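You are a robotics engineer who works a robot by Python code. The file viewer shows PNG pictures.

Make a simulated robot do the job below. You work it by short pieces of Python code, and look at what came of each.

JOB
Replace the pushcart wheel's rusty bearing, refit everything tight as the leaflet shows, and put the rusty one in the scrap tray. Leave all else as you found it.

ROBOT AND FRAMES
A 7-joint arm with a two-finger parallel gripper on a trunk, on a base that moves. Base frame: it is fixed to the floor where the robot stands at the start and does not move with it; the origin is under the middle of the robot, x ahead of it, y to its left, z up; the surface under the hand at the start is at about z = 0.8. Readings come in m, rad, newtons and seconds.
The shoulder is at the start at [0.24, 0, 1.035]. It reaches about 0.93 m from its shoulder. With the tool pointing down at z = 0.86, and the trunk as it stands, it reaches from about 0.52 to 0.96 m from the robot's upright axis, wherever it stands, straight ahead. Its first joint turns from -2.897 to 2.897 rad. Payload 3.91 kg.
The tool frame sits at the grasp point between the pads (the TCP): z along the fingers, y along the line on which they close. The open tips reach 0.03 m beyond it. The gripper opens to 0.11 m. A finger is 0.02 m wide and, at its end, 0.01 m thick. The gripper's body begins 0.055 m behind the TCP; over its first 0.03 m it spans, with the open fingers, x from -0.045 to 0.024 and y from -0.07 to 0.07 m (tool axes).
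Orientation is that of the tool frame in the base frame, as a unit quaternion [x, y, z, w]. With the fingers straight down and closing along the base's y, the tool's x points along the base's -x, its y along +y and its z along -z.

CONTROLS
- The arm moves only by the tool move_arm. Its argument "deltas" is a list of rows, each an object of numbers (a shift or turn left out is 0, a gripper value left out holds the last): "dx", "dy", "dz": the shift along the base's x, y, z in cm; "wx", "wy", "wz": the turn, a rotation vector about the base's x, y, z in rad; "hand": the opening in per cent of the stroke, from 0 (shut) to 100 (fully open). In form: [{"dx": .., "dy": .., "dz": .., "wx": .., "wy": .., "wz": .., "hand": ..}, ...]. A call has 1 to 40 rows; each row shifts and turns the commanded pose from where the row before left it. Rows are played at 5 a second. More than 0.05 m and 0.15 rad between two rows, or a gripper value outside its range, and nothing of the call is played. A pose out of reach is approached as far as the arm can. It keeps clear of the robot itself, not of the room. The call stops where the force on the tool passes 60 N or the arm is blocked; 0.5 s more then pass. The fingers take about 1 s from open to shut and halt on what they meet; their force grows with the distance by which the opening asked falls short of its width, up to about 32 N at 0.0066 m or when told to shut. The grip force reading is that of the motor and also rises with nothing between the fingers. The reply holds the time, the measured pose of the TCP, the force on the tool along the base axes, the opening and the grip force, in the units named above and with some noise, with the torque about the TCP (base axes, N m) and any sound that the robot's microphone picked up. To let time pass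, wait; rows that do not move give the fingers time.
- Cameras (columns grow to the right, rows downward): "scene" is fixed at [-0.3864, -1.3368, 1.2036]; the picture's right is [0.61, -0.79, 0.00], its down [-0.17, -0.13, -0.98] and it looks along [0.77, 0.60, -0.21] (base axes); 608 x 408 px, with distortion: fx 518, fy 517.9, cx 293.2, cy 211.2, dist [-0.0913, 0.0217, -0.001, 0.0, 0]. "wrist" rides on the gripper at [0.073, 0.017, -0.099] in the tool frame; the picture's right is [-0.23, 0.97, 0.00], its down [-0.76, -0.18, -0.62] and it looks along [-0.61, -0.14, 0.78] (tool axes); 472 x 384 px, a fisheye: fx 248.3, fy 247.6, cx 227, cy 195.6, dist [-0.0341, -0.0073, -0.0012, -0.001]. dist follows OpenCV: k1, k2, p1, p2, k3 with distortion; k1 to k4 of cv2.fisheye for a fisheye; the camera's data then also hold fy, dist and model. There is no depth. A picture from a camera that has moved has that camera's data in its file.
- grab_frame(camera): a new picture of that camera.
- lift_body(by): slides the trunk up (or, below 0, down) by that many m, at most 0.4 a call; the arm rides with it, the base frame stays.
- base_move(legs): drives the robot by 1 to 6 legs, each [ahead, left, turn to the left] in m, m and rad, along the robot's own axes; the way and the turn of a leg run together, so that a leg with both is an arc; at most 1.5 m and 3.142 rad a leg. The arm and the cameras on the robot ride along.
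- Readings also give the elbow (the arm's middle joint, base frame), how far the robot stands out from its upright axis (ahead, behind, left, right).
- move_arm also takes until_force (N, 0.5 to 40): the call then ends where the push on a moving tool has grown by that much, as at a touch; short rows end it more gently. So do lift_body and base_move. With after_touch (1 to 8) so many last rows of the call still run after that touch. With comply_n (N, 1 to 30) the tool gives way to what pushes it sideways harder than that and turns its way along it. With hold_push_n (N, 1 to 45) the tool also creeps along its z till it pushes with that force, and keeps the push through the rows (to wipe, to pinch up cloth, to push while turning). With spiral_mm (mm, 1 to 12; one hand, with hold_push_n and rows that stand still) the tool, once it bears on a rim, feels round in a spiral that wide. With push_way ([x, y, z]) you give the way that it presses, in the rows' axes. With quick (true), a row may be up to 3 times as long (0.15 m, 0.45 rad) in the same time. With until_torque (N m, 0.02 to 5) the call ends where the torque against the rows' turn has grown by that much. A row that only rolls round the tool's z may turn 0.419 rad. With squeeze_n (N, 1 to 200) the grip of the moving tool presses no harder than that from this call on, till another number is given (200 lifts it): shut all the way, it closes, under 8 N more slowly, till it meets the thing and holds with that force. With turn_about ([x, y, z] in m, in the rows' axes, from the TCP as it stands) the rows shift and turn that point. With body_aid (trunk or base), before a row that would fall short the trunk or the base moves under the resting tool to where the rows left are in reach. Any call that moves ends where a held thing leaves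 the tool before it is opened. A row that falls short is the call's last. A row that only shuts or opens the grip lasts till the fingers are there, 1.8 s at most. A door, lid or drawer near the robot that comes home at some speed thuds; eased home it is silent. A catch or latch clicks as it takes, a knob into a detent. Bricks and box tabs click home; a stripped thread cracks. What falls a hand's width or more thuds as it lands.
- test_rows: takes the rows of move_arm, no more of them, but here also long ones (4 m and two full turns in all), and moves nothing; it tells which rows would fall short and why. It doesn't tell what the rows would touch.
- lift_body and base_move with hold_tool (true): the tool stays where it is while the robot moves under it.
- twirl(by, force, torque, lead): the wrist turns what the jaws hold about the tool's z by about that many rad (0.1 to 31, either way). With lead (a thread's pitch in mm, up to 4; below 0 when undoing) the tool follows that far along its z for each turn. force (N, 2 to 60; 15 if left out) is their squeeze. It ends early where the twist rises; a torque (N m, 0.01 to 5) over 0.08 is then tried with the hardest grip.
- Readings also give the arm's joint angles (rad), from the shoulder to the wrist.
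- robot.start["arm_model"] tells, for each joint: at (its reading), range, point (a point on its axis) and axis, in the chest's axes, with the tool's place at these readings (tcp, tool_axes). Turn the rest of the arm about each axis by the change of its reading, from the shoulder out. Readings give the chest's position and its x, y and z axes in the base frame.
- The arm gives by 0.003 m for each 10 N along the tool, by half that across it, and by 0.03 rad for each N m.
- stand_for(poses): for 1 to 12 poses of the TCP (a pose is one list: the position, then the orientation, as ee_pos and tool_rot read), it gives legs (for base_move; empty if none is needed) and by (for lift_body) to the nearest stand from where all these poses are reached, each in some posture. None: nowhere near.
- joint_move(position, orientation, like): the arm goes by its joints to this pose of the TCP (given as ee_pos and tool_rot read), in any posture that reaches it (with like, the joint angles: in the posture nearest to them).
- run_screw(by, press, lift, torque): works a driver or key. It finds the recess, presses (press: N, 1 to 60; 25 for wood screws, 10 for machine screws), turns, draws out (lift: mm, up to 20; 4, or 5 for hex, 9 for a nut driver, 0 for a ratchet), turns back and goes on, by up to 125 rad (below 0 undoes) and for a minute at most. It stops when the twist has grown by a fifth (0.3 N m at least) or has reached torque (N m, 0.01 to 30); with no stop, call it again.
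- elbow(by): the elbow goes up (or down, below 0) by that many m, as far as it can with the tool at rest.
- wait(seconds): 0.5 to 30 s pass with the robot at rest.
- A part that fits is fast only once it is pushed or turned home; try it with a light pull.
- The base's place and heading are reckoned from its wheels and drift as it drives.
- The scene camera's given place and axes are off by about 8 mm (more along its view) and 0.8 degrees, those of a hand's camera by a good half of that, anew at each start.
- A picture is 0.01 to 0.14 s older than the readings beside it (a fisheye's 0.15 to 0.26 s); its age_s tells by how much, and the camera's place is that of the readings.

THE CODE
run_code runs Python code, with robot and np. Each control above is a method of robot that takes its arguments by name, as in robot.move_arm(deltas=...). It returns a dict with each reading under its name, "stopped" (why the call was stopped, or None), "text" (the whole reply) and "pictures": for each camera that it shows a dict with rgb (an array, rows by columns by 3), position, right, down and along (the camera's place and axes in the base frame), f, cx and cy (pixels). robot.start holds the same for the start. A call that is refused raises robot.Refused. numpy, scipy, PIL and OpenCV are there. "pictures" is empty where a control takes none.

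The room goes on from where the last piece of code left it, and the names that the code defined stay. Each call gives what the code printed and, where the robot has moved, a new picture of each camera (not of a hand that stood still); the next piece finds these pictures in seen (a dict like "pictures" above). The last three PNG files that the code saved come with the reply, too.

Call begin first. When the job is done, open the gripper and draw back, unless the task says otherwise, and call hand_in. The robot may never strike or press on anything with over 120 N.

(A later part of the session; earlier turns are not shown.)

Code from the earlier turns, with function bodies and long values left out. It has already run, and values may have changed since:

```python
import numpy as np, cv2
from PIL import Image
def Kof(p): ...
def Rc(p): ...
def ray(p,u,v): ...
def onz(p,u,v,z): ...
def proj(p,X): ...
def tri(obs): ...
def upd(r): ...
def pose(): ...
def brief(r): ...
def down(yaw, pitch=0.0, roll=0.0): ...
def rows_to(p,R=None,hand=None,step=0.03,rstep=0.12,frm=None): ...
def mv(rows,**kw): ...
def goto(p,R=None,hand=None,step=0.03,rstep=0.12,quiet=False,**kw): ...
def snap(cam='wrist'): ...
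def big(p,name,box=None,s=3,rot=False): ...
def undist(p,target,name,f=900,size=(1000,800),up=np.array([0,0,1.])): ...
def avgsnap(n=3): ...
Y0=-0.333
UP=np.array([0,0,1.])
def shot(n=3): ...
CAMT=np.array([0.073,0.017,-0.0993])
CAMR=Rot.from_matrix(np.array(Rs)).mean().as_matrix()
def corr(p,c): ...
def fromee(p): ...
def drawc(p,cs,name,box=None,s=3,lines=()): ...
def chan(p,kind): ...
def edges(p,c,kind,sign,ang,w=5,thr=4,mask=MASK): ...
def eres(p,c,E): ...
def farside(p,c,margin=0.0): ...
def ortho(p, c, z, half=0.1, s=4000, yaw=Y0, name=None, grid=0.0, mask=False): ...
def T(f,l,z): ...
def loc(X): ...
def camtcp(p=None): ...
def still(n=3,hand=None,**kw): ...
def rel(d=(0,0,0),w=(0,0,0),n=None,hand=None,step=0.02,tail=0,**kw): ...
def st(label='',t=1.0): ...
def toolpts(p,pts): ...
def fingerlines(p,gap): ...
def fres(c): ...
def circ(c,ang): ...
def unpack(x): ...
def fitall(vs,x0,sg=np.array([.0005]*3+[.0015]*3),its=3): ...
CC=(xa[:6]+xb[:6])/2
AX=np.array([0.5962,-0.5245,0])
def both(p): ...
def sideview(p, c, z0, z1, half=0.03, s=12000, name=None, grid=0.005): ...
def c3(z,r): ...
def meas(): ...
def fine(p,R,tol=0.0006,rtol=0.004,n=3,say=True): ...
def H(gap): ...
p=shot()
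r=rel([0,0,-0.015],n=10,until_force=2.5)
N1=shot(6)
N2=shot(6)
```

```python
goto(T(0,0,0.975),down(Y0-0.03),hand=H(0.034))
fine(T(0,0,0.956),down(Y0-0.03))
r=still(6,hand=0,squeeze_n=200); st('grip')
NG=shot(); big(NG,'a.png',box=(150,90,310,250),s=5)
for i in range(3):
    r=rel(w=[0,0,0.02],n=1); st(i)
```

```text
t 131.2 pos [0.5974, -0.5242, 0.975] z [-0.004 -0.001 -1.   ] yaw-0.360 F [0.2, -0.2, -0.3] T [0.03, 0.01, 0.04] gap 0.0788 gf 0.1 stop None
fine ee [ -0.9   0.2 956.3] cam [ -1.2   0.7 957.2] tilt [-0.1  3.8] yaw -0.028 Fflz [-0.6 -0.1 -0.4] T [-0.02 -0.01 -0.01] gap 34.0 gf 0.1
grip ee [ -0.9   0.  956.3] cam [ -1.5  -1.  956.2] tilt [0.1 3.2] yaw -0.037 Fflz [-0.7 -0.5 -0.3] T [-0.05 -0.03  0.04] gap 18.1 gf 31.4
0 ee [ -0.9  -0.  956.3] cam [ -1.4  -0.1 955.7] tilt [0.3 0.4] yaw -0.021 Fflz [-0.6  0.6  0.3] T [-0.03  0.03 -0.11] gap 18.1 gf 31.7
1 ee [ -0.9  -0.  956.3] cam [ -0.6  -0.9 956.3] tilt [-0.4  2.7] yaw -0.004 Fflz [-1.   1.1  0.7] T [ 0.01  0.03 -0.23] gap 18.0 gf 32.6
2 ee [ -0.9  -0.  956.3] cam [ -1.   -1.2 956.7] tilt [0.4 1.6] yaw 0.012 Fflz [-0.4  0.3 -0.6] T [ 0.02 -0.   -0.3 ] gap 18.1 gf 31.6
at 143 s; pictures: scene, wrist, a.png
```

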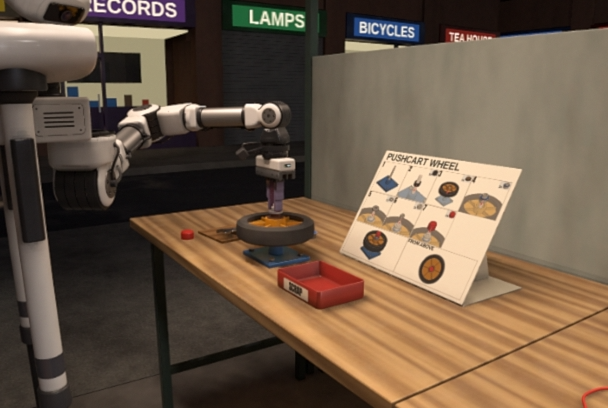

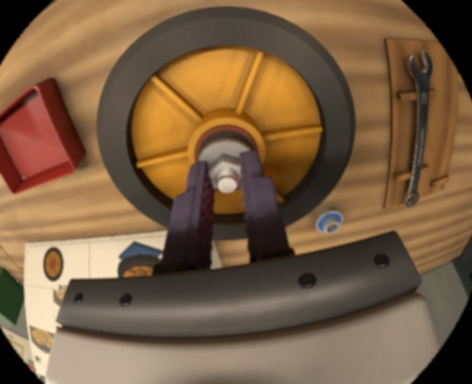

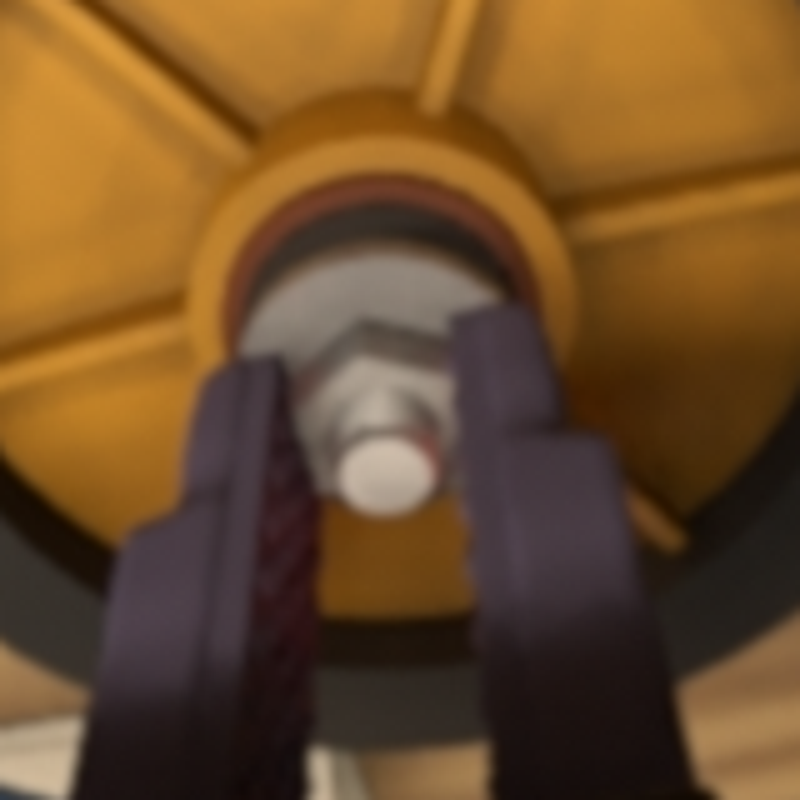

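```python
r=rel(w=[0,0,-0.06],n=2); st()
still(5,hand=H(0.04))
goto(T(0,0,1.0),down(Y0),hand=100)
goto(T(0.05,0.245,0.98),down(Y0))
sp=[]
for f_,l_,z_,yaw,pit in((0.07,0.245,0.90,0,0),(-0.02,0.235,0.885,0,0),(0.17,0.255,0.885,0,0)):
    r=goto(T(f_,l_,z_),down(Y0+yaw,pit)); print(r['joint angles']); sp.append(shot(5))
ims=[ortho(both(p),T(0.07,0.245,0),0.82,(0.05,0.14),4000,grid=0.01) for p in sp]
Image.fromarray(np.hstack(ims)).save('a.png')
```

```text
ee [ -0.9   0.  956.3] cam [ -1.8   0.3 956.6] tilt [0.5 1.8] yaw -0.023 Fflz [-0.3  0.1 -0.3] T [-0.06 -0.03  0.24] gap 18.0 gf 32.6
t 146.9 pos [0.5954, -0.5237, 1.0006] z [ 0.001 -0.004 -1.   ] yaw-0.338 F [0.0, 0.0, 0.1] T [-0.02, 0.0, 0.04] gap 0.1097 gf 0.1 stop None
t 149.2 pos [0.7242, -0.3078, 0.9793] z [ 0.002 -0.002 -1.   ] yaw-0.334 F [-0.7, 0.1, 0.5] T [-0.03, 0.02, 0.0] gap 0.1097 gf 0.0 stop None
t 150.1 pos [0.7429, -0.3178, 0.9001] z [-0.001  0.004 -1.   ] yaw-0.332 F [0.4, -0.8, 0.8] T [-0.03, 0.01, -0.01] gap 0.1097 gf 0.1 stop None
[-1.171, 1.684, 1.51, 1.499, 1.464, 1.646, 2.801]
t 152.1 pos [0.652, -0.2956, 0.883] z [ 0.003 -0.005 -1.   ] yaw-0.327 F [-0.1, 0.7, 0.0] T [-0.04, -0.01, -0.04] gap 0.1097 gf 0.0 stop None
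[-1.419, 1.663, 1.494, 1.861, 1.459, 1.611, 2.688]
t 154.4 pos [0.8358, -0.3372, 0.8853] z [-0.002 -0.002 -1.   ] yaw-0.332 F [-0.3, -0.1, 0.5] T [-0.01, 0.01, 0.01] gap 0.1097 gf 0.1 stop None
[-0.883, 1.656, 1.539, 1.0, 1.511, 1.646, 3.014]
at 155 s; pictures: scene, wrist, a.png
```

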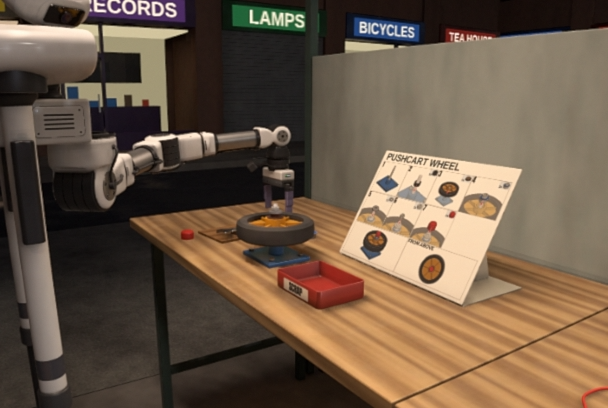

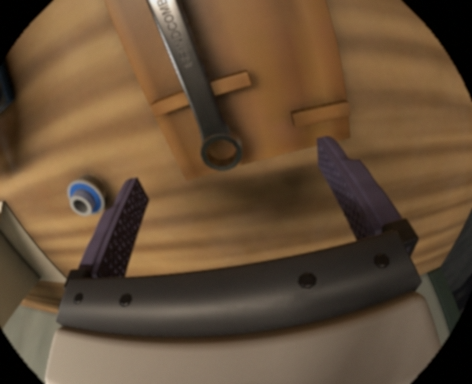

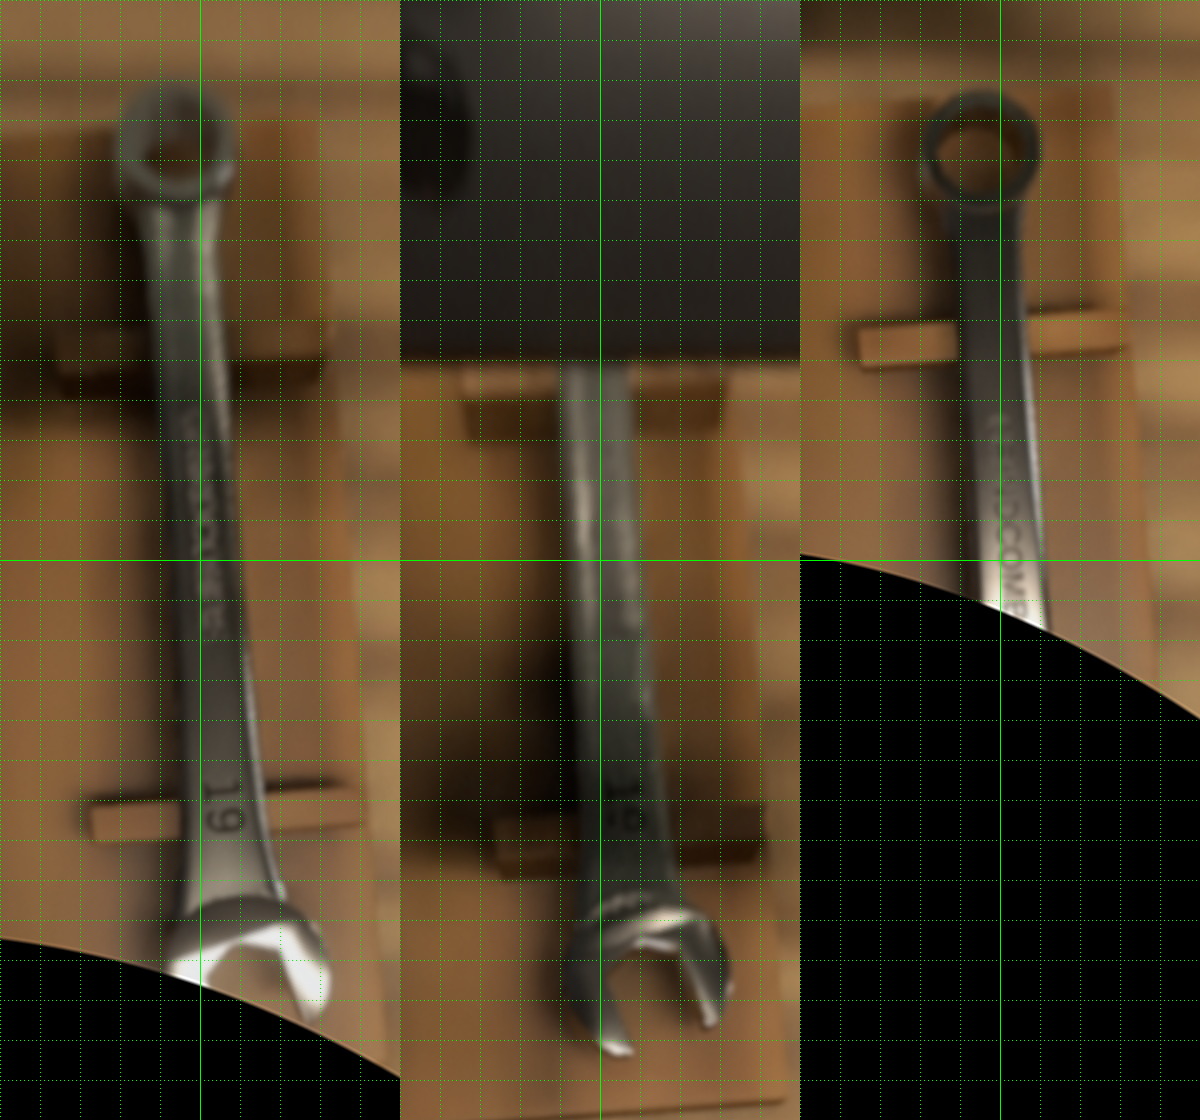

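```python
goto(T(0.10,0.245,0.90),down(Y0+0.06))
goto(T(0.02,0.24,0.868),down(Y0+0.06)); sp.append(shot(6))
goto(T(-0.04,0.235,0.89),down(Y0+0.06,0.3))
r=goto(T(-0.05,0.235,0.875),down(Y0+0.06,0.7)); print(r['joint angles'],r['elbow']); sp.append(shot(6))
goto(T(0.0,0.24,0.90),down(Y0+0.06,0.0))
def gam(im,g=0.7): return (255*(im/255.)**g).astype(np.uint8)
ims=[gam(ortho(both(p),T(-0.03,0.235,0),0.821,(0.03,0.04),10000,grid=0.01)) for p in (sp[3],sp[1],sp[4])]
Image.fromarray(np.hstack(ims)).save('a.png')
undist(both(sp[4]),T(-0.02,0.235,0.82),'b.png',f=1200)
```

```text
t 156.0 pos [0.7715, -0.3249, 0.8995] z [ 0.002 -0.    -1.   ] yaw-0.273 F [-0.1, 0.4, 0.1] T [0.0, -0.02, 0.01] gap 0.1097 gf 0.0 stop None
t 157.1 pos [0.6919, -0.3051, 0.8695] z [ 0.004 -0.001 -1.   ] yaw-0.273 F [0.2, -0.1, 0.4] T [-0.04, -0.02, -0.02] gap 0.1097 gf 0.0 stop None
t 158.6 pos [0.6345, -0.2892, 0.8887] z [ 0.281 -0.078 -0.957] yaw-0.272 F [0.3, 0.4, -0.1] T [0.04, 0.01, 0.01] gap 0.1097 gf 0.1 stop None
t 159.8 pos [0.6268, -0.287, 0.8757] z [ 0.621 -0.174 -0.765] yaw-0.272 F [-0.1, -0.4, -0.2] T [-0.01, 0.01, -0.01] gap 0.1097 gf 0.1 stop None
[-1.841, 1.433, 1.501, 2.344, 2.009, 1.126, 2.52] [0.2311, -0.0111, 0.9816]
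t 161.9 pos [0.6753, -0.2958, 0.9011] z [-0.001 -0.004 -1.   ] yaw-0.279 F [0.2, -0.7, 0.1] T [0.01, 0.0, -0.01] gap 0.1097 gf 0.2 stop None
at 162 s; pictures: scene, wrist, a.png, b.png
```

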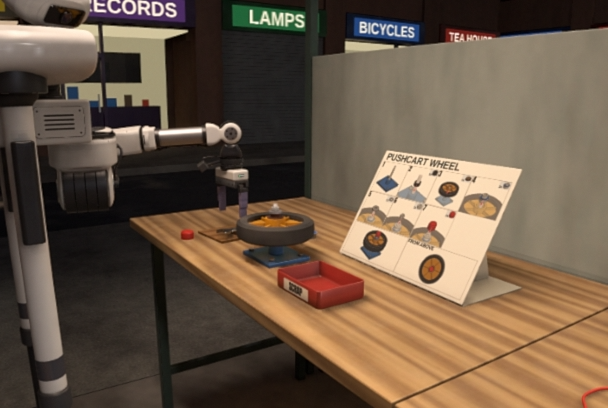

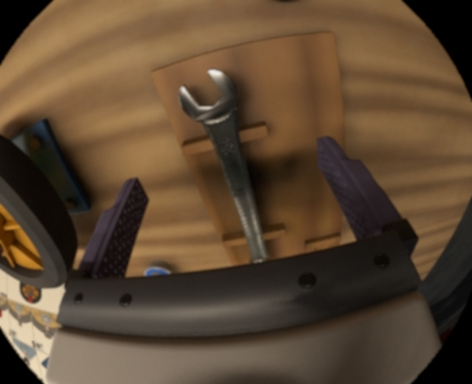

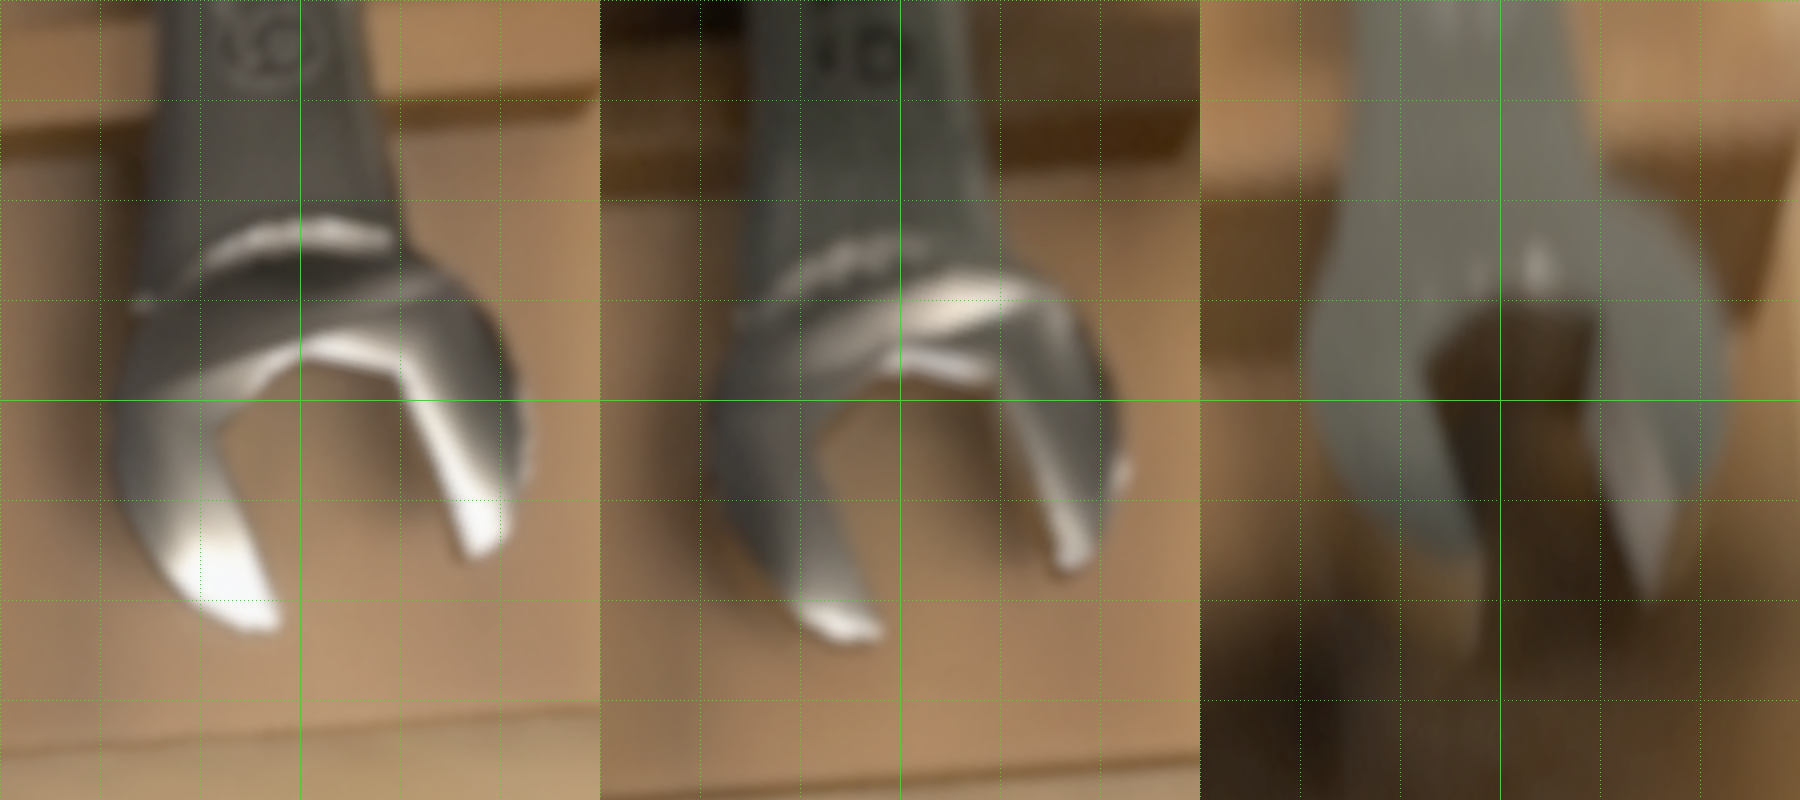

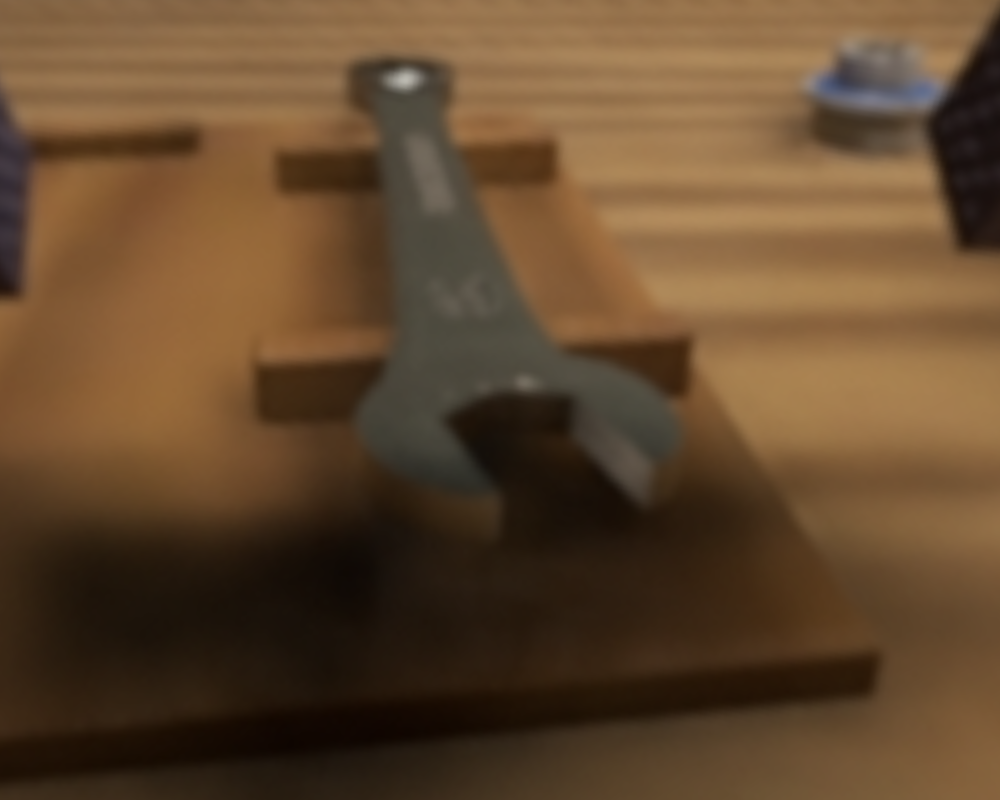

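```python
def oX(c,half,s,u,v,z,yaw=Y0):
    hx,hy=(half,half) if np.isscalar(half) else half
    f=np.array([np.cos(yaw),np.sin(yaw),0]);l=np.array([-np.sin(yaw),np.cos(yaw),0])
    return np.array([c[0],c[1],z])-(u/s-hx)*l-(v/s-hy)*f
cc=T(-0.03,0.235,0)
for (a,b) in (((280,622),(283,550)),((217,432),(225,368)),((398,378),(398,312))):
    o=[]
    for p,(u,v) in ((sp[3],a),(sp[4],b)):
        q=both(p);uv=proj(q,oX(cc,(0.03,0.04),10000,u,v,0.821))[0];o.append((q,*uv))
    X,e=tri(o);print(loc(X),e)
YS=Y0+0.068
goto(T(0.05,0.2418,0.88),down(YS),hand=H(0.04))
fine(T(0.05,0.2418,0.86),down(YS))
r=rel([0,0,-0.02],n=5,until_force=4);print(r['stopped'])
fine(T(0.05,0.2418,0.840),down(YS))
SG0=shot(5)
def toolortho(p,ztool,xr=(-0.03,0.11),yr=(-0.04,0.04),s=8000,grid=0.01,g=0.7):
    # picture in the tool frame: up = tool +x, right = tool +y
    q=dict(p);q['position']=CAMT;q['right'],q['down'],q['along']=CAMR[:,0],CAMR[:,1],CAMR[:,2];q=corr(q,CC)
    y,x=np.meshgrid(yr[0]+np.arange(int((yr[1]-yr[0])*s))/s,xr[1]-np.arange(int((xr[1]-xr[0])*s))/s)
    X=np.stack([x,y,np.full_like(x,ztool)],-1)
    m=proj(q,X.reshape(-1,3)).reshape(x.shape+(2,)).astype(np.float32)
    im=gam(cv2.remap(p['rgb'],m[...,0],m[...,1],cv2.INTER_CUBIC),g)
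    if grid:
        for k in range(int(np.ceil(xr[0]/grid)),int(xr[1]/grid)+1):
            v=int(round((xr[1]-k*grid)*s))
            if 0<=v<im.shape[0]: im[v,::4 if k else 1]=(0,255,0); cv2.putText(im,'%d'%round(k*grid*1000),(2,v-2),0,0.45,(255,255,255))
        for k in range(int(np.ceil(yr[0]/grid)),int(yr[1]/grid)+1):
            u=int(round((k*grid-yr[0])*s))
            if 0<=u<im.shape[1]: im[::4 if k else 1,u]=(0,255,0)
    return im
Image.fromarray(toolortho(SG0,0.017)).save('a.png')
```

```text
[-0.0524  0.2373  0.8256] [array([-0.3,  0.1]), array([ 0.3, -0.1])]
[-0.0339  0.2431  0.8248] [array([-0.8,  0.2]), array([ 0.7, -0.2])]
[-0.0286  0.2261  0.8249] [array([ 0.2, -0.1]), array([-0.2,  0.1])]
t 162.9 pos [0.721, -0.3124, 0.8773] z [ 0.001  0.004 -1.   ] yaw-0.267 F [0.7, -0.4, 0.6] T [0.0, -0.02, 0.01] gap 0.04 gf 0.0 stop None
fine ee [ 51.6 240.3 860.4] cam [ 50.3 240.2 859.9] tilt [3.4 0.1] yaw 0.071 Fflz [ 0.2 -0.   0.9] T [-0.01  0.02  0.01] gap 40.0 gf 0.1
None
fine ee [ 50.8 243.7 838.7] cam [ 50.2 241.9 838.8] tilt [5.3 0.5] yaw 0.072 Fflz [0.4 0.1 1.2] T [-0.01 -0.01 -0.01] gap 40.0 gf 0.2
at 172 s; pictures: scene, wrist, a.png
```

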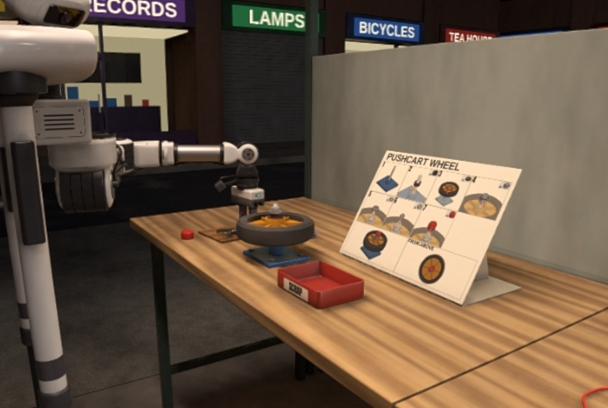

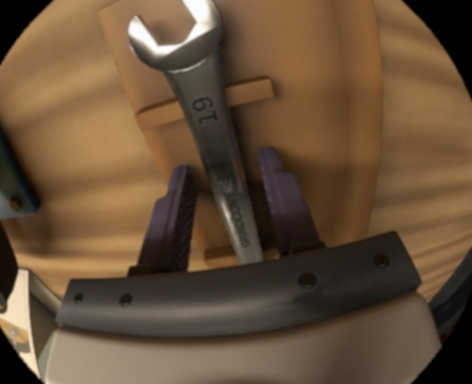

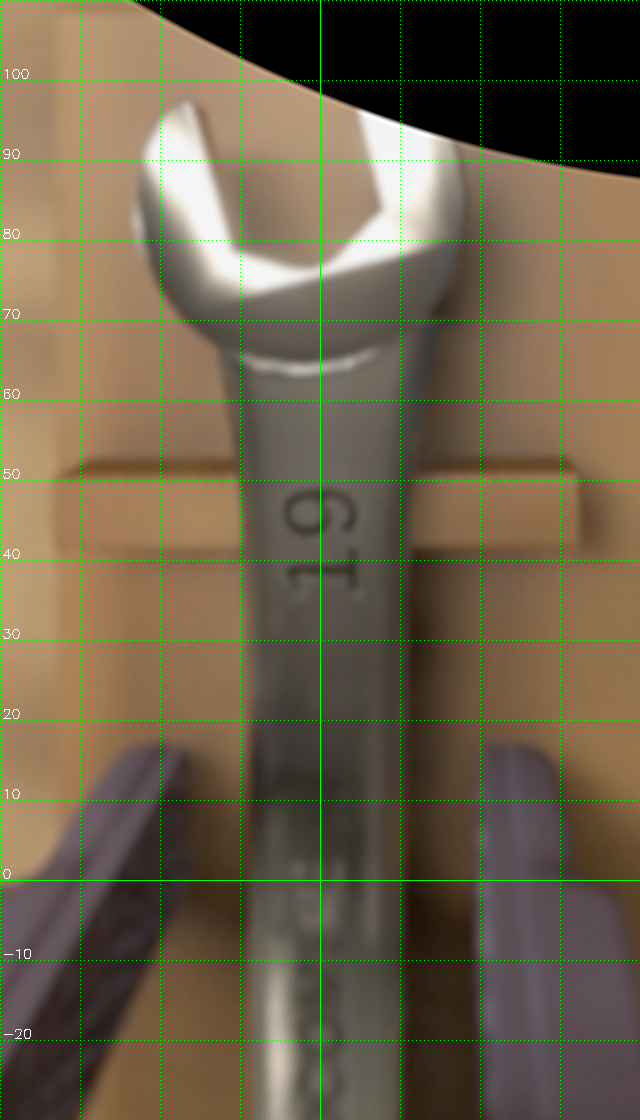

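```python
r=still(6,hand=0,squeeze_n=200); st('grip')
SPPOSE=meas(); print(loc(SPPOSE[0]))
SG1=shot(5)
r=rel([0,0,0.02],n=5); st('lift')
r=rel([0,0,0.12]); st('lift')
SG2=shot(5)
Image.fromarray(np.hstack([toolortho(SG1,0.014),toolortho(SG2,0.014)])).save('a.png')
```

```text
grip ee [ 50.8 243.8 838.7] cam [ 50.2 241.9 838.9] tilt [5.2 0.6] yaw 0.072 Fflz [-0.4  0.1 -0.6] T [ 0.01 -0.1  -0.03] gap 18.9 gf 32.2
[0.0505 0.2428 0.8388]
lift ee [ 50.8 242.9 858.9] cam [ 49.9 242.3 858.6] tilt [3.3 0.5] yaw 0.070 Fflz [ 0.2 -0.3 -2. ] T [ 0.02  0.01 -0.01] gap 18.9 gf 32.1
lift ee [ 49.7 243.2 980.9] cam [ 48.7 241.9 980.7] tilt [2.1 0.5] yaw 0.072 Fflz [-0.4  0.1 -1. ] T [-0.03  0.02 -0.02] gap 18.9 gf 32.3
at 181 s; pictures: scene, wrist, a.png
```

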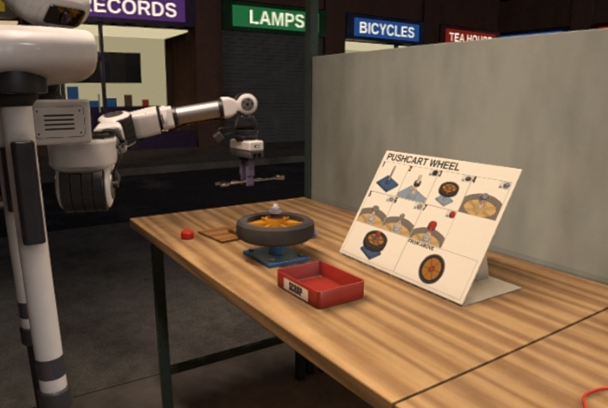

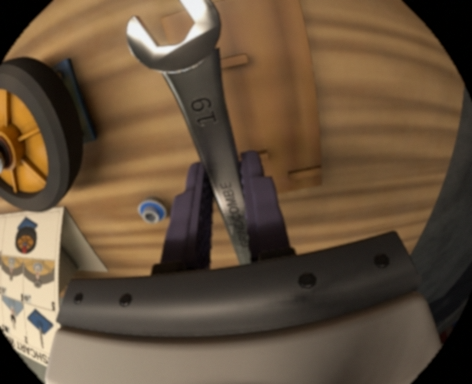

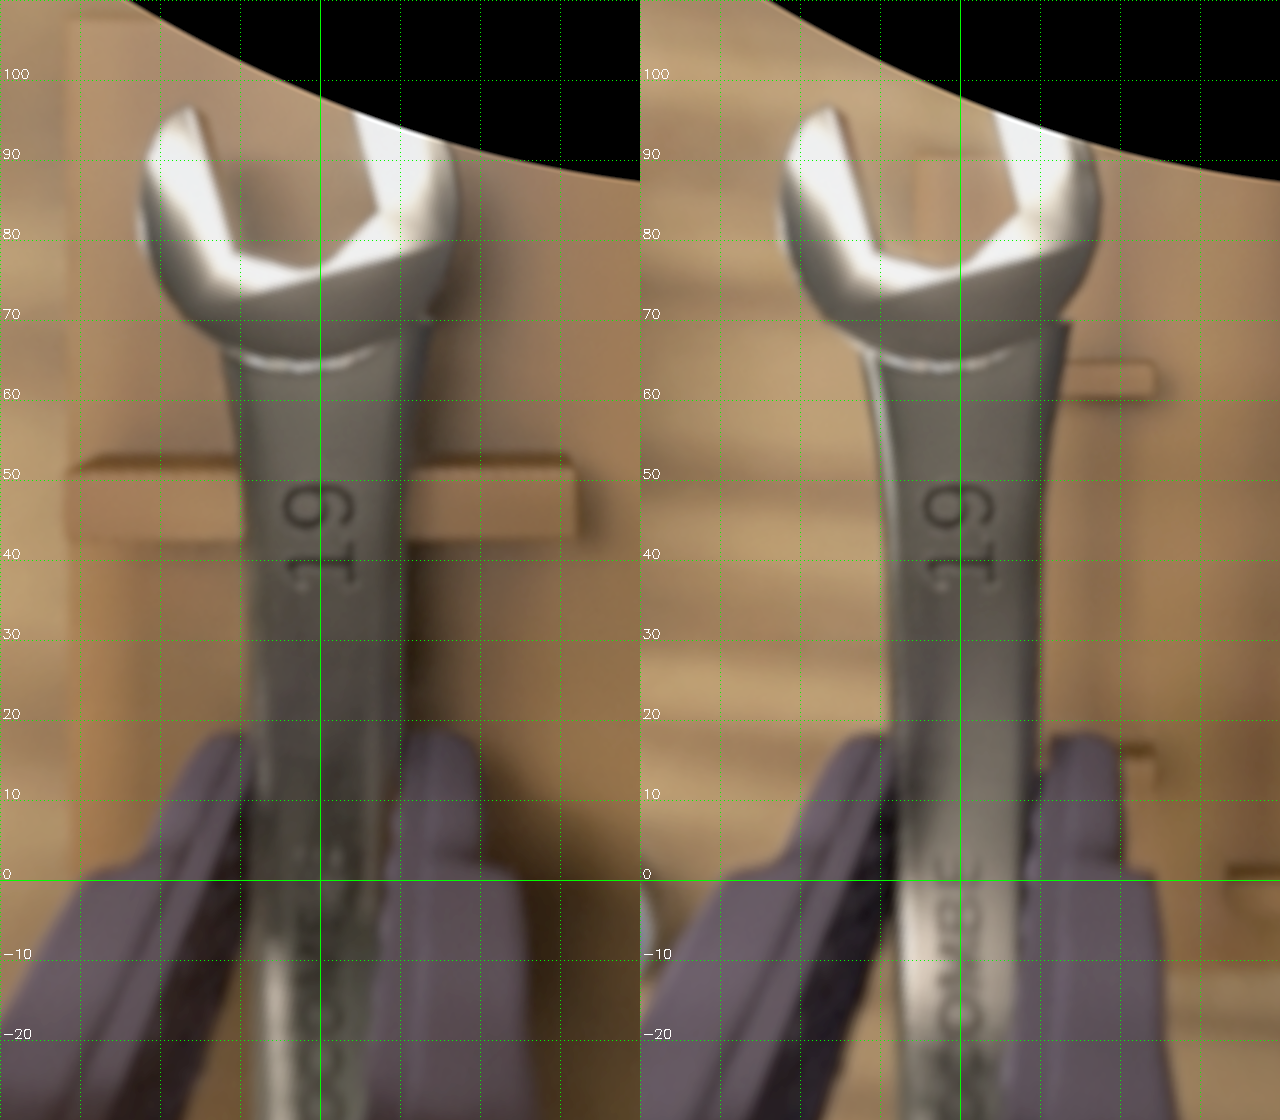

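```python
J=np.array([0.0868,-0.0034,0.018]); JD=np.array([np.cos(0.262),-np.sin(0.262),0])
def sp_pose(yaw,back=0.,z=0.9285):
    R=down(yaw); return AX+UP*z-R.apply(J+JD*back),R
YW=Y0-0.037-0.262+np.pi/3
p,R=sp_pose(YW,0,0.975); r=goto(p,R); print(r['joint angles'])
p,R=sp_pose(YW,0,0.951); goto(p,R,step=0.01,until_force=3); fine(p,R)
HV=shot(5)
a=toolortho(HV,0.014,xr=(0.06,0.11),yr=(-0.03,0.03),s=14000,grid=0.005,g=1)
b=toolortho(HV,p[2]-0.933,xr=(0.06,0.11),yr=(-0.03,0.03),s=14000,grid=0.005,g=1)
Image.fromarray(np.hstack([a,b])).save('a.png')
```

```text
t 183.0 pos [0.6745, -0.4901, 0.9919] z [ 0.    -0.002 -1.   ] yaw0.415 F [-0.3, 0.0, -2.1] T [-0.01, 0.01, 0.01] gap 0.0189 gf 31.9 stop None
[-0.965, 1.909, 1.463, 1.656, 1.223, 1.644, 1.669]
t 184.3 pos [0.6748, -0.484, 0.9692] z [-0.007  0.005 -1.   ] yaw0.413 F [0.1, -0.5, -2.4] T [0.04, -0.02, 0.04] gap 0.0189 gf 31.8 stop None
fine ee [ 60.8  60.4 969.2] cam [ 59.9  60.7 969.6] tilt [ 2.1 -2.2] yaw 0.747 Fflz [-0.1 -0.3 -1.6] T [-0.01  0.04  0.02] gap 18.9 gf 32.6
at 188 s; pictures: scene, wrist, a.png
```

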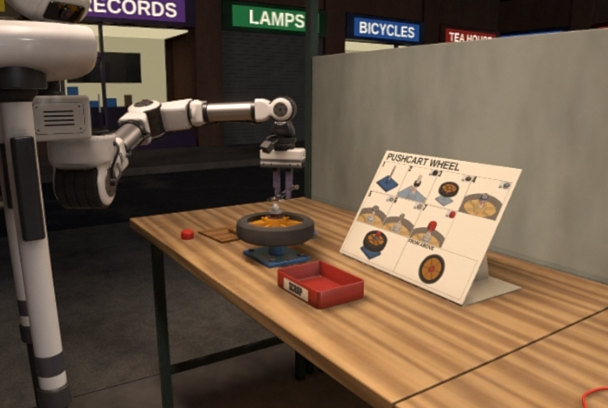

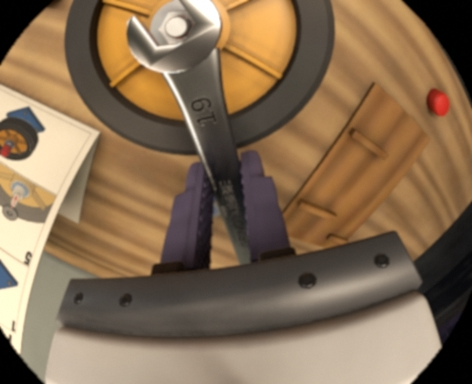

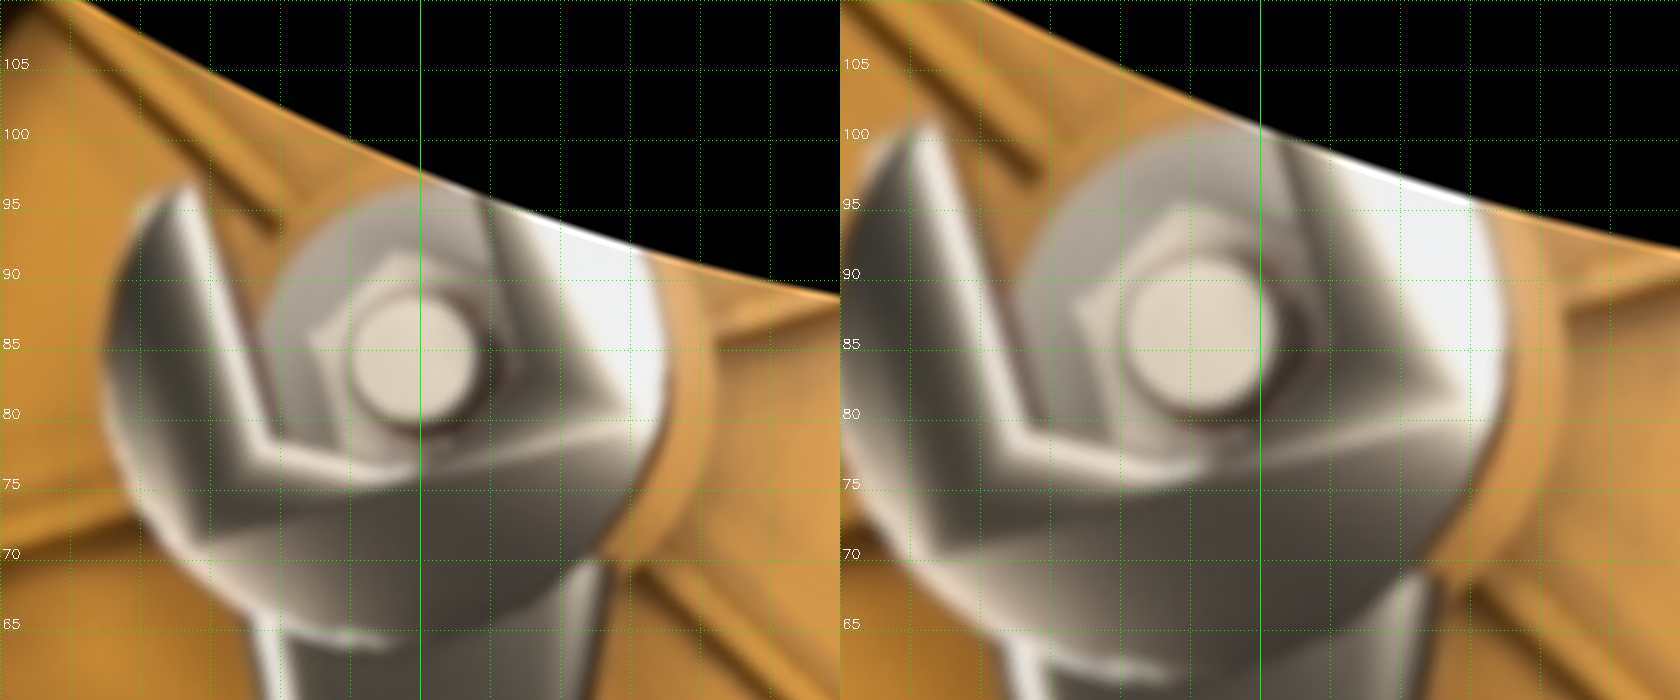

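```python
def wr(label='',t=0.5):
    r=upd(robot.wait(seconds=t)); p,R=meas(); F=np.array(r['ft_force'])-F0;Tq=np.array(r['ft_torque'])-T0
    tn=Tq[2]+np.cross(p-AX,F)[2]; a=R.inv().apply(AX+UP*p[2]-p); M=R.as_matrix()
    print(label,'nut in tool',np.round(a[:2]*1000,1),'z %.1f'%(p[2]*1000),'yaw %.3f'%((np.arctan2(-M[0,1],M[1,1])-Y0)%(2*np.pi)),'Ftool',np.round(R.inv().apply(F),1),'Ttool',np.round(R.inv().apply(Tq),2),'Tnut %.2f'%tn,'gap %.1f'%(r['finger_gap']*1000))
    return tn
p,R=sp_pose(YW,0.03,0.951); goto(p,R)
p,R=sp_pose(YW,0.03,0.929); goto(p,R,step=0.005,until_force=3); fine(p,R)
r=upd(robot.wait(seconds=2));F0=np.array(r['ft_force']);T0=np.array(r['ft_torque']);print(F0,T0)
jd=R.apply(JD)
r=rel(jd*0.016,n=8,until_force=4);print(r['stopped']);wr()
E1=shot(3)
r=rel(jd*0.018,n=12,until_force=4);print(r['stopped']);wr()
E2=shot(5)
Image.fromarray(np.hstack([toolortho(e,0.014,xr=(0.06,0.11),yr=(-0.03,0.03),s=14000,grid=0.005,g=1) for e in (E1,E2)])).save('a.png')
```

```text
t 189.2 pos [0.6985, -0.4643, 0.9702] z [-0.005  0.005 -1.   ] yaw0.423 F [-0.4, 0.2, -1.9] T [0.0, 0.01, 0.01] gap 0.0189 gf 31.7 stop None
t 190.6 pos [0.6969, -0.4681, 0.946] z [ 0.002 -0.002 -1.   ] yaw0.415 F [-0.7, 0.7, -1.7] T [0.03, 0.02, 0.0] gap 0.0189 gf 31.6 stop None
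fine ee [ 77.8  86.3 946.4] cam [ 76.8  86.3 946.7] tilt [ 1.4 -0.3] yaw 0.747 Fflz [-0.3  0.2 -2.7] T [ 0.   -0.01 -0.02] gap 18.9 gf 32.3
[ 0.1 -0.2 -2.2] [-0.03  0.05  0.02]
None
 nut in tool [99.6 -7.2] z 945.8 yaw 0.746 Ftool [-0.4  0.4 -0.4] Ttool [ 0.03 -0.02  0.06] Tnut -0.03 gap 18.9
stopped in row 11: the force on the tool changed by as much as was asked; the commanded pose now lies on the row's line, as far along as the tool got
 nut in tool [89.8 -4.5] z 946.9 yaw 0.747 Ftool [-1.1  1.4 -1.4] Ttool [ 0.03 -0.07  0.06] Tnut 0.06 gap 18.9
at 203 s; pictures: scene, wrist, a.png
```

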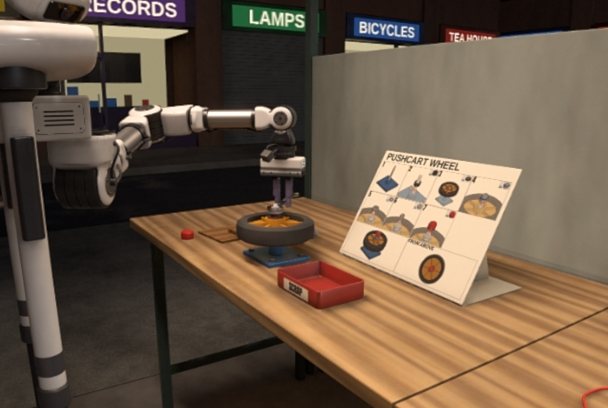

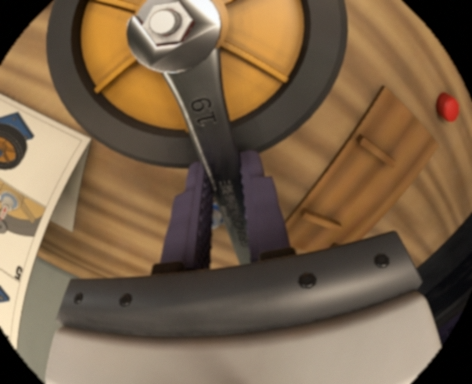

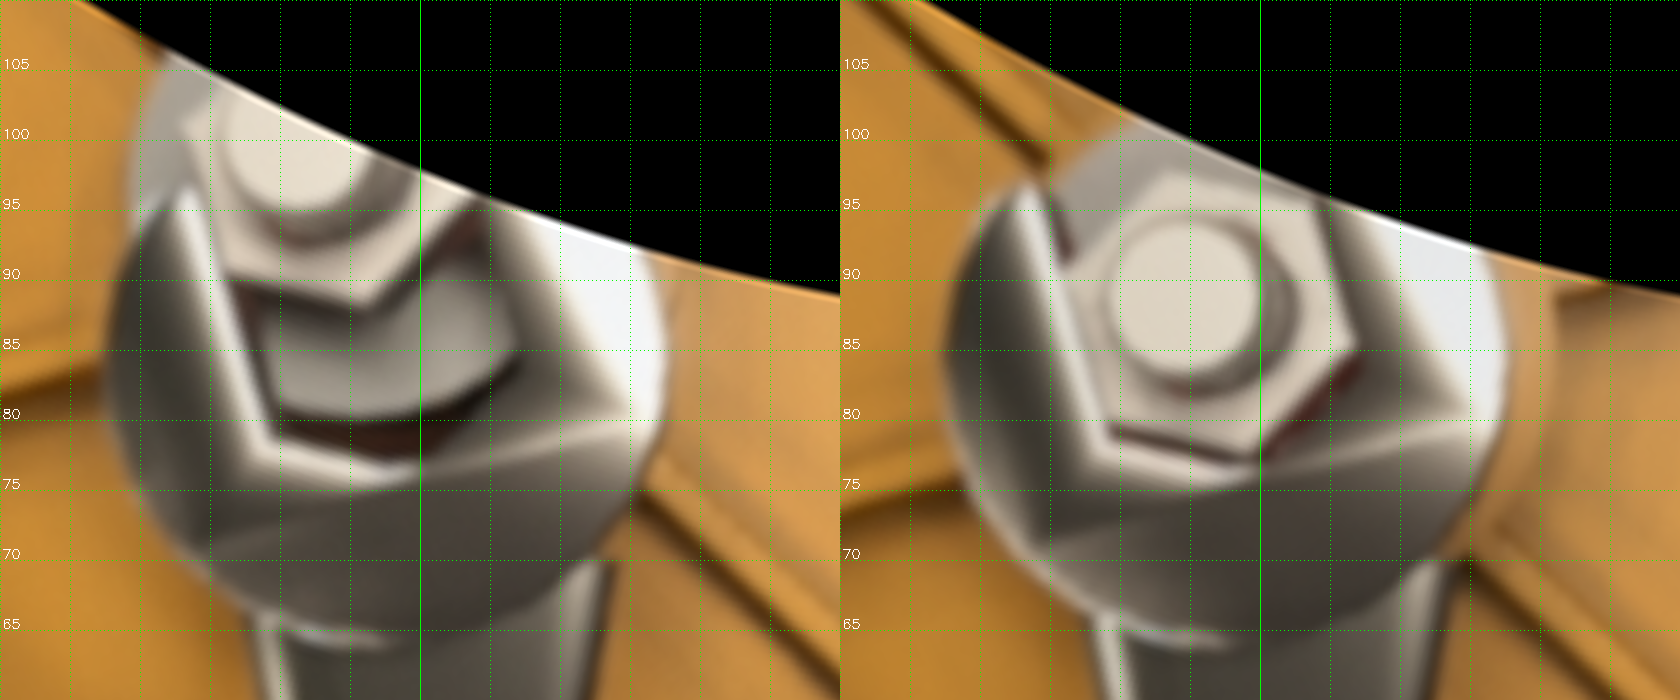

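```python
def turn(a,n=1,**kw):
    p,R=meas(); v=AX+UP*p[2]-p; v-=R.apply([0.0007,0,0])
    rows=[dict(wz=float(a/n)) for i in range(n)]
    return mv(rows,turn_about=[float(x) for x in v],**kw)
LOG=[]
for i in range(12):
    r=turn(0.02); tn=wr(i); LOG.append(tn)
    if r['stopped'] or len(r['text'].split('\n'))>16: print(r['text'])
    if r['stopped'] or abs(tn)>3.5: break
    if i>3 and abs(tn)<0.6*max(np.abs(LOG)): break
E3=shot(5)
Image.fromarray(np.hstack([toolortho(e,0.014,xr=(0.06,0.11),yr=(-0.03,0.03),s=14000,grid=0.005,g=1) for e in (E2,E3)])).save('a.png')
```

```text
0 nut in tool [89.8 -4.1] z 946.7 yaw 0.764 Ftool [ 0.1  0.9 -1.1] Ttool [ 0.02 -0.08  0.04] Tnut 0.04 gap 18.9
1 nut in tool [88.8 -5. ] z 946.8 yaw 0.784 Ftool [ 0.2 -2.1  0.2] Ttool [ 0.08 -0.06  0.1 ] Tnut -0.29 gap 18.9
2 nut in tool [88.9 -2.4] z 946.4 yaw 0.802 Ftool [-2.1 -4.8  1.1] Ttool [ 0.21 -0.08  0.21] Tnut -0.64 gap 19.0
3 nut in tool [88.5 -3.7] z 946.0 yaw 0.816 Ftool [-1.8 -3.4  3.1] Ttool [ 0.2  -0.2   0.33] Tnut -0.64 gap 19.0
4 nut in tool [88.3 -3.1] z 946.5 yaw 0.830 Ftool [-3.5 -6.2  2.8] Ttool [ 0.16 -0.12  0.46] Tnut -1.02 gap 19.0
5 nut in tool [89.1 -2.4] z 946.0 yaw 0.848 Ftool [-4.1 -7.   1.5] Ttool [ 0.2  -0.11  0.55] Tnut -1.18 gap 19.0
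6 nut in tool [88.4 -2. ] z 945.9 yaw 0.872 Ftool [-2.9 -7.1 -0.9] Ttool [ 0.19 -0.12  0.47] Tnut -1.10 gap 19.0
7 nut in tool [88.6 -2.1] z 946.2 yaw 0.894 Ftool [-2.4 -8.   0.5] Ttool [ 0.2  -0.13  0.46] Tnut -1.17 gap 19.0
8 nut in tool [89.2 -2. ] z 946.2 yaw 0.914 Ftool [-0.9 -8.5 -0.3] Ttool [ 0.15 -0.07  0.41] Tnut -1.17 gap 19.0
9 nut in tool [88.3 -2.8] z 946.1 yaw 0.933 Ftool [-2.7 -8.9 -0.3] Ttool [ 0.21 -0.15  0.43] Tnut -1.22 gap 19.0
10 nut in tool [89.1 -2.1] z 946.1 yaw 0.955 Ftool [-2.4 -7.5  0. ] Ttool [ 0.22 -0.14  0.43] Tnut -1.10 gap 19.0
11 nut in tool [87.6 -2.2] z 946.2 yaw 0.972 Ftool [-2.1 -7.8  2.2] Ttool [ 0.22 -0.12  0.45] Tnut -1.14 gap 19.0
at 216 s; pictures: scene, wrist, a.png
```

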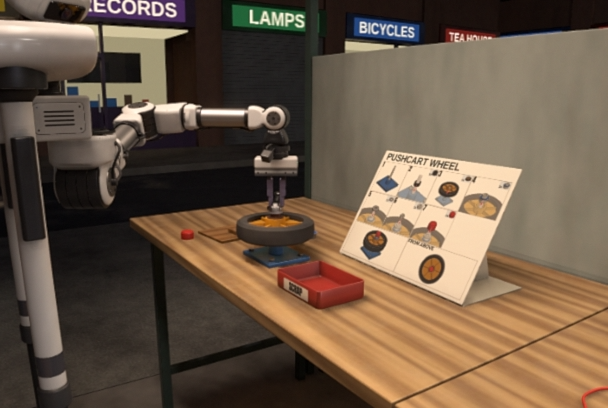

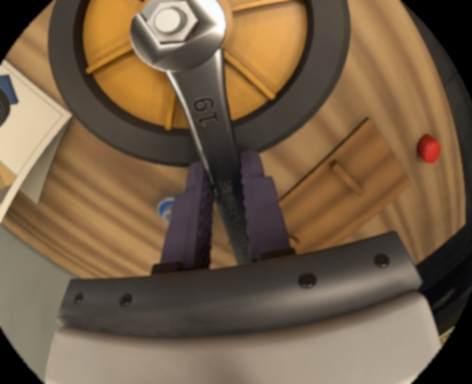

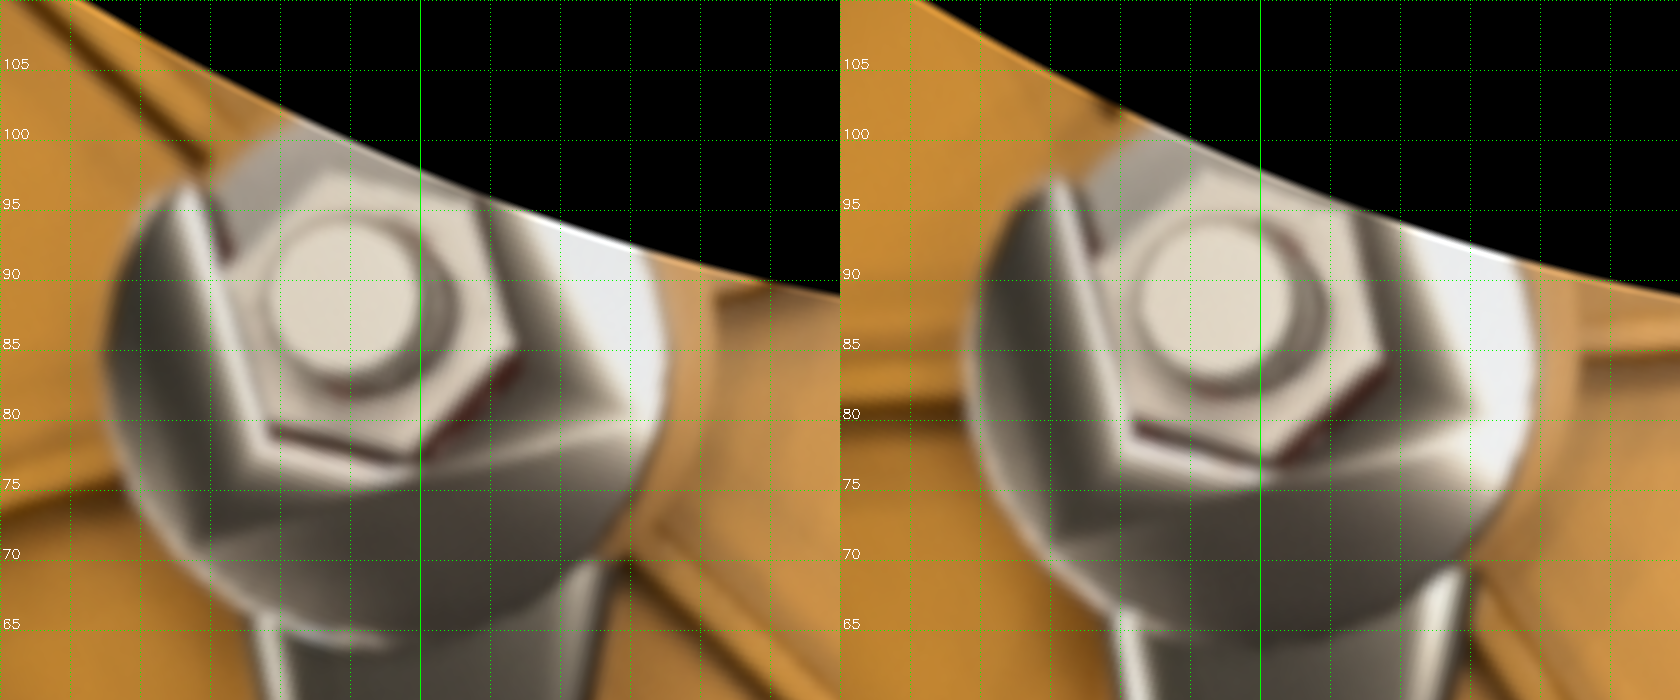

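```python
for i in range(16):
    r=turn(0.06,n=2); tn=wr(i); LOG.append(tn)
    if r['stopped']: print(r['text']);break
    if abs(tn)<0.12 and abs(LOG[-2])<0.15: break
print(r['joint angles'])
E3=shot(5)
Image.fromarray(np.hstack([toolortho(e,0.014,xr=(0.06,0.11),yr=(-0.03,0.03),s=14000,grid=0.005,g=1) for e in (E2,E3)])).save('a.png')
```

```text
0 nut in tool [88.6 -1.6] z 947.0 yaw 1.033 Ftool [ 0.3 -6.   0.7] Ttool [ 0.17 -0.13  0.35] Tnut -0.88 gap 19.0
1 nut in tool [88.6 -2.5] z 947.0 yaw 1.092 Ftool [-0.7 -5.2  1.5] Ttool [ 0.17 -0.13  0.3 ] Tnut -0.76 gap 19.0
2 nut in tool [88.4 -3.3] z 946.4 yaw 1.167 Ftool [-1.4 -5.2 -1.8] Ttool [ 0.16 -0.03  0.11] Tnut -0.58 gap 19.0
3 nut in tool [89.2 -3.4] z 946.6 yaw 1.225 Ftool [-1.4 -1.8 -0.1] Ttool [ 0.   -0.04  0.08] Tnut -0.24 gap 19.0
4 nut in tool [88.6 -2.8] z 946.4 yaw 1.284 Ftool [-0.2  0.4 -1.4] Ttool [ 0.09 -0.09  0.09] Tnut -0.06 gap 19.0
5 nut in tool [89.2 -2.6] z 946.5 yaw 1.346 Ftool [ 0.   1.5 -0.4] Ttool [ 0.05 -0.13  0.18] Tnut -0.04 gap 19.0
[-1.127, 1.909, 1.52, 1.852, 1.227, 1.529, 1.066]
at 224 s; pictures: scene, wrist, a.png
```

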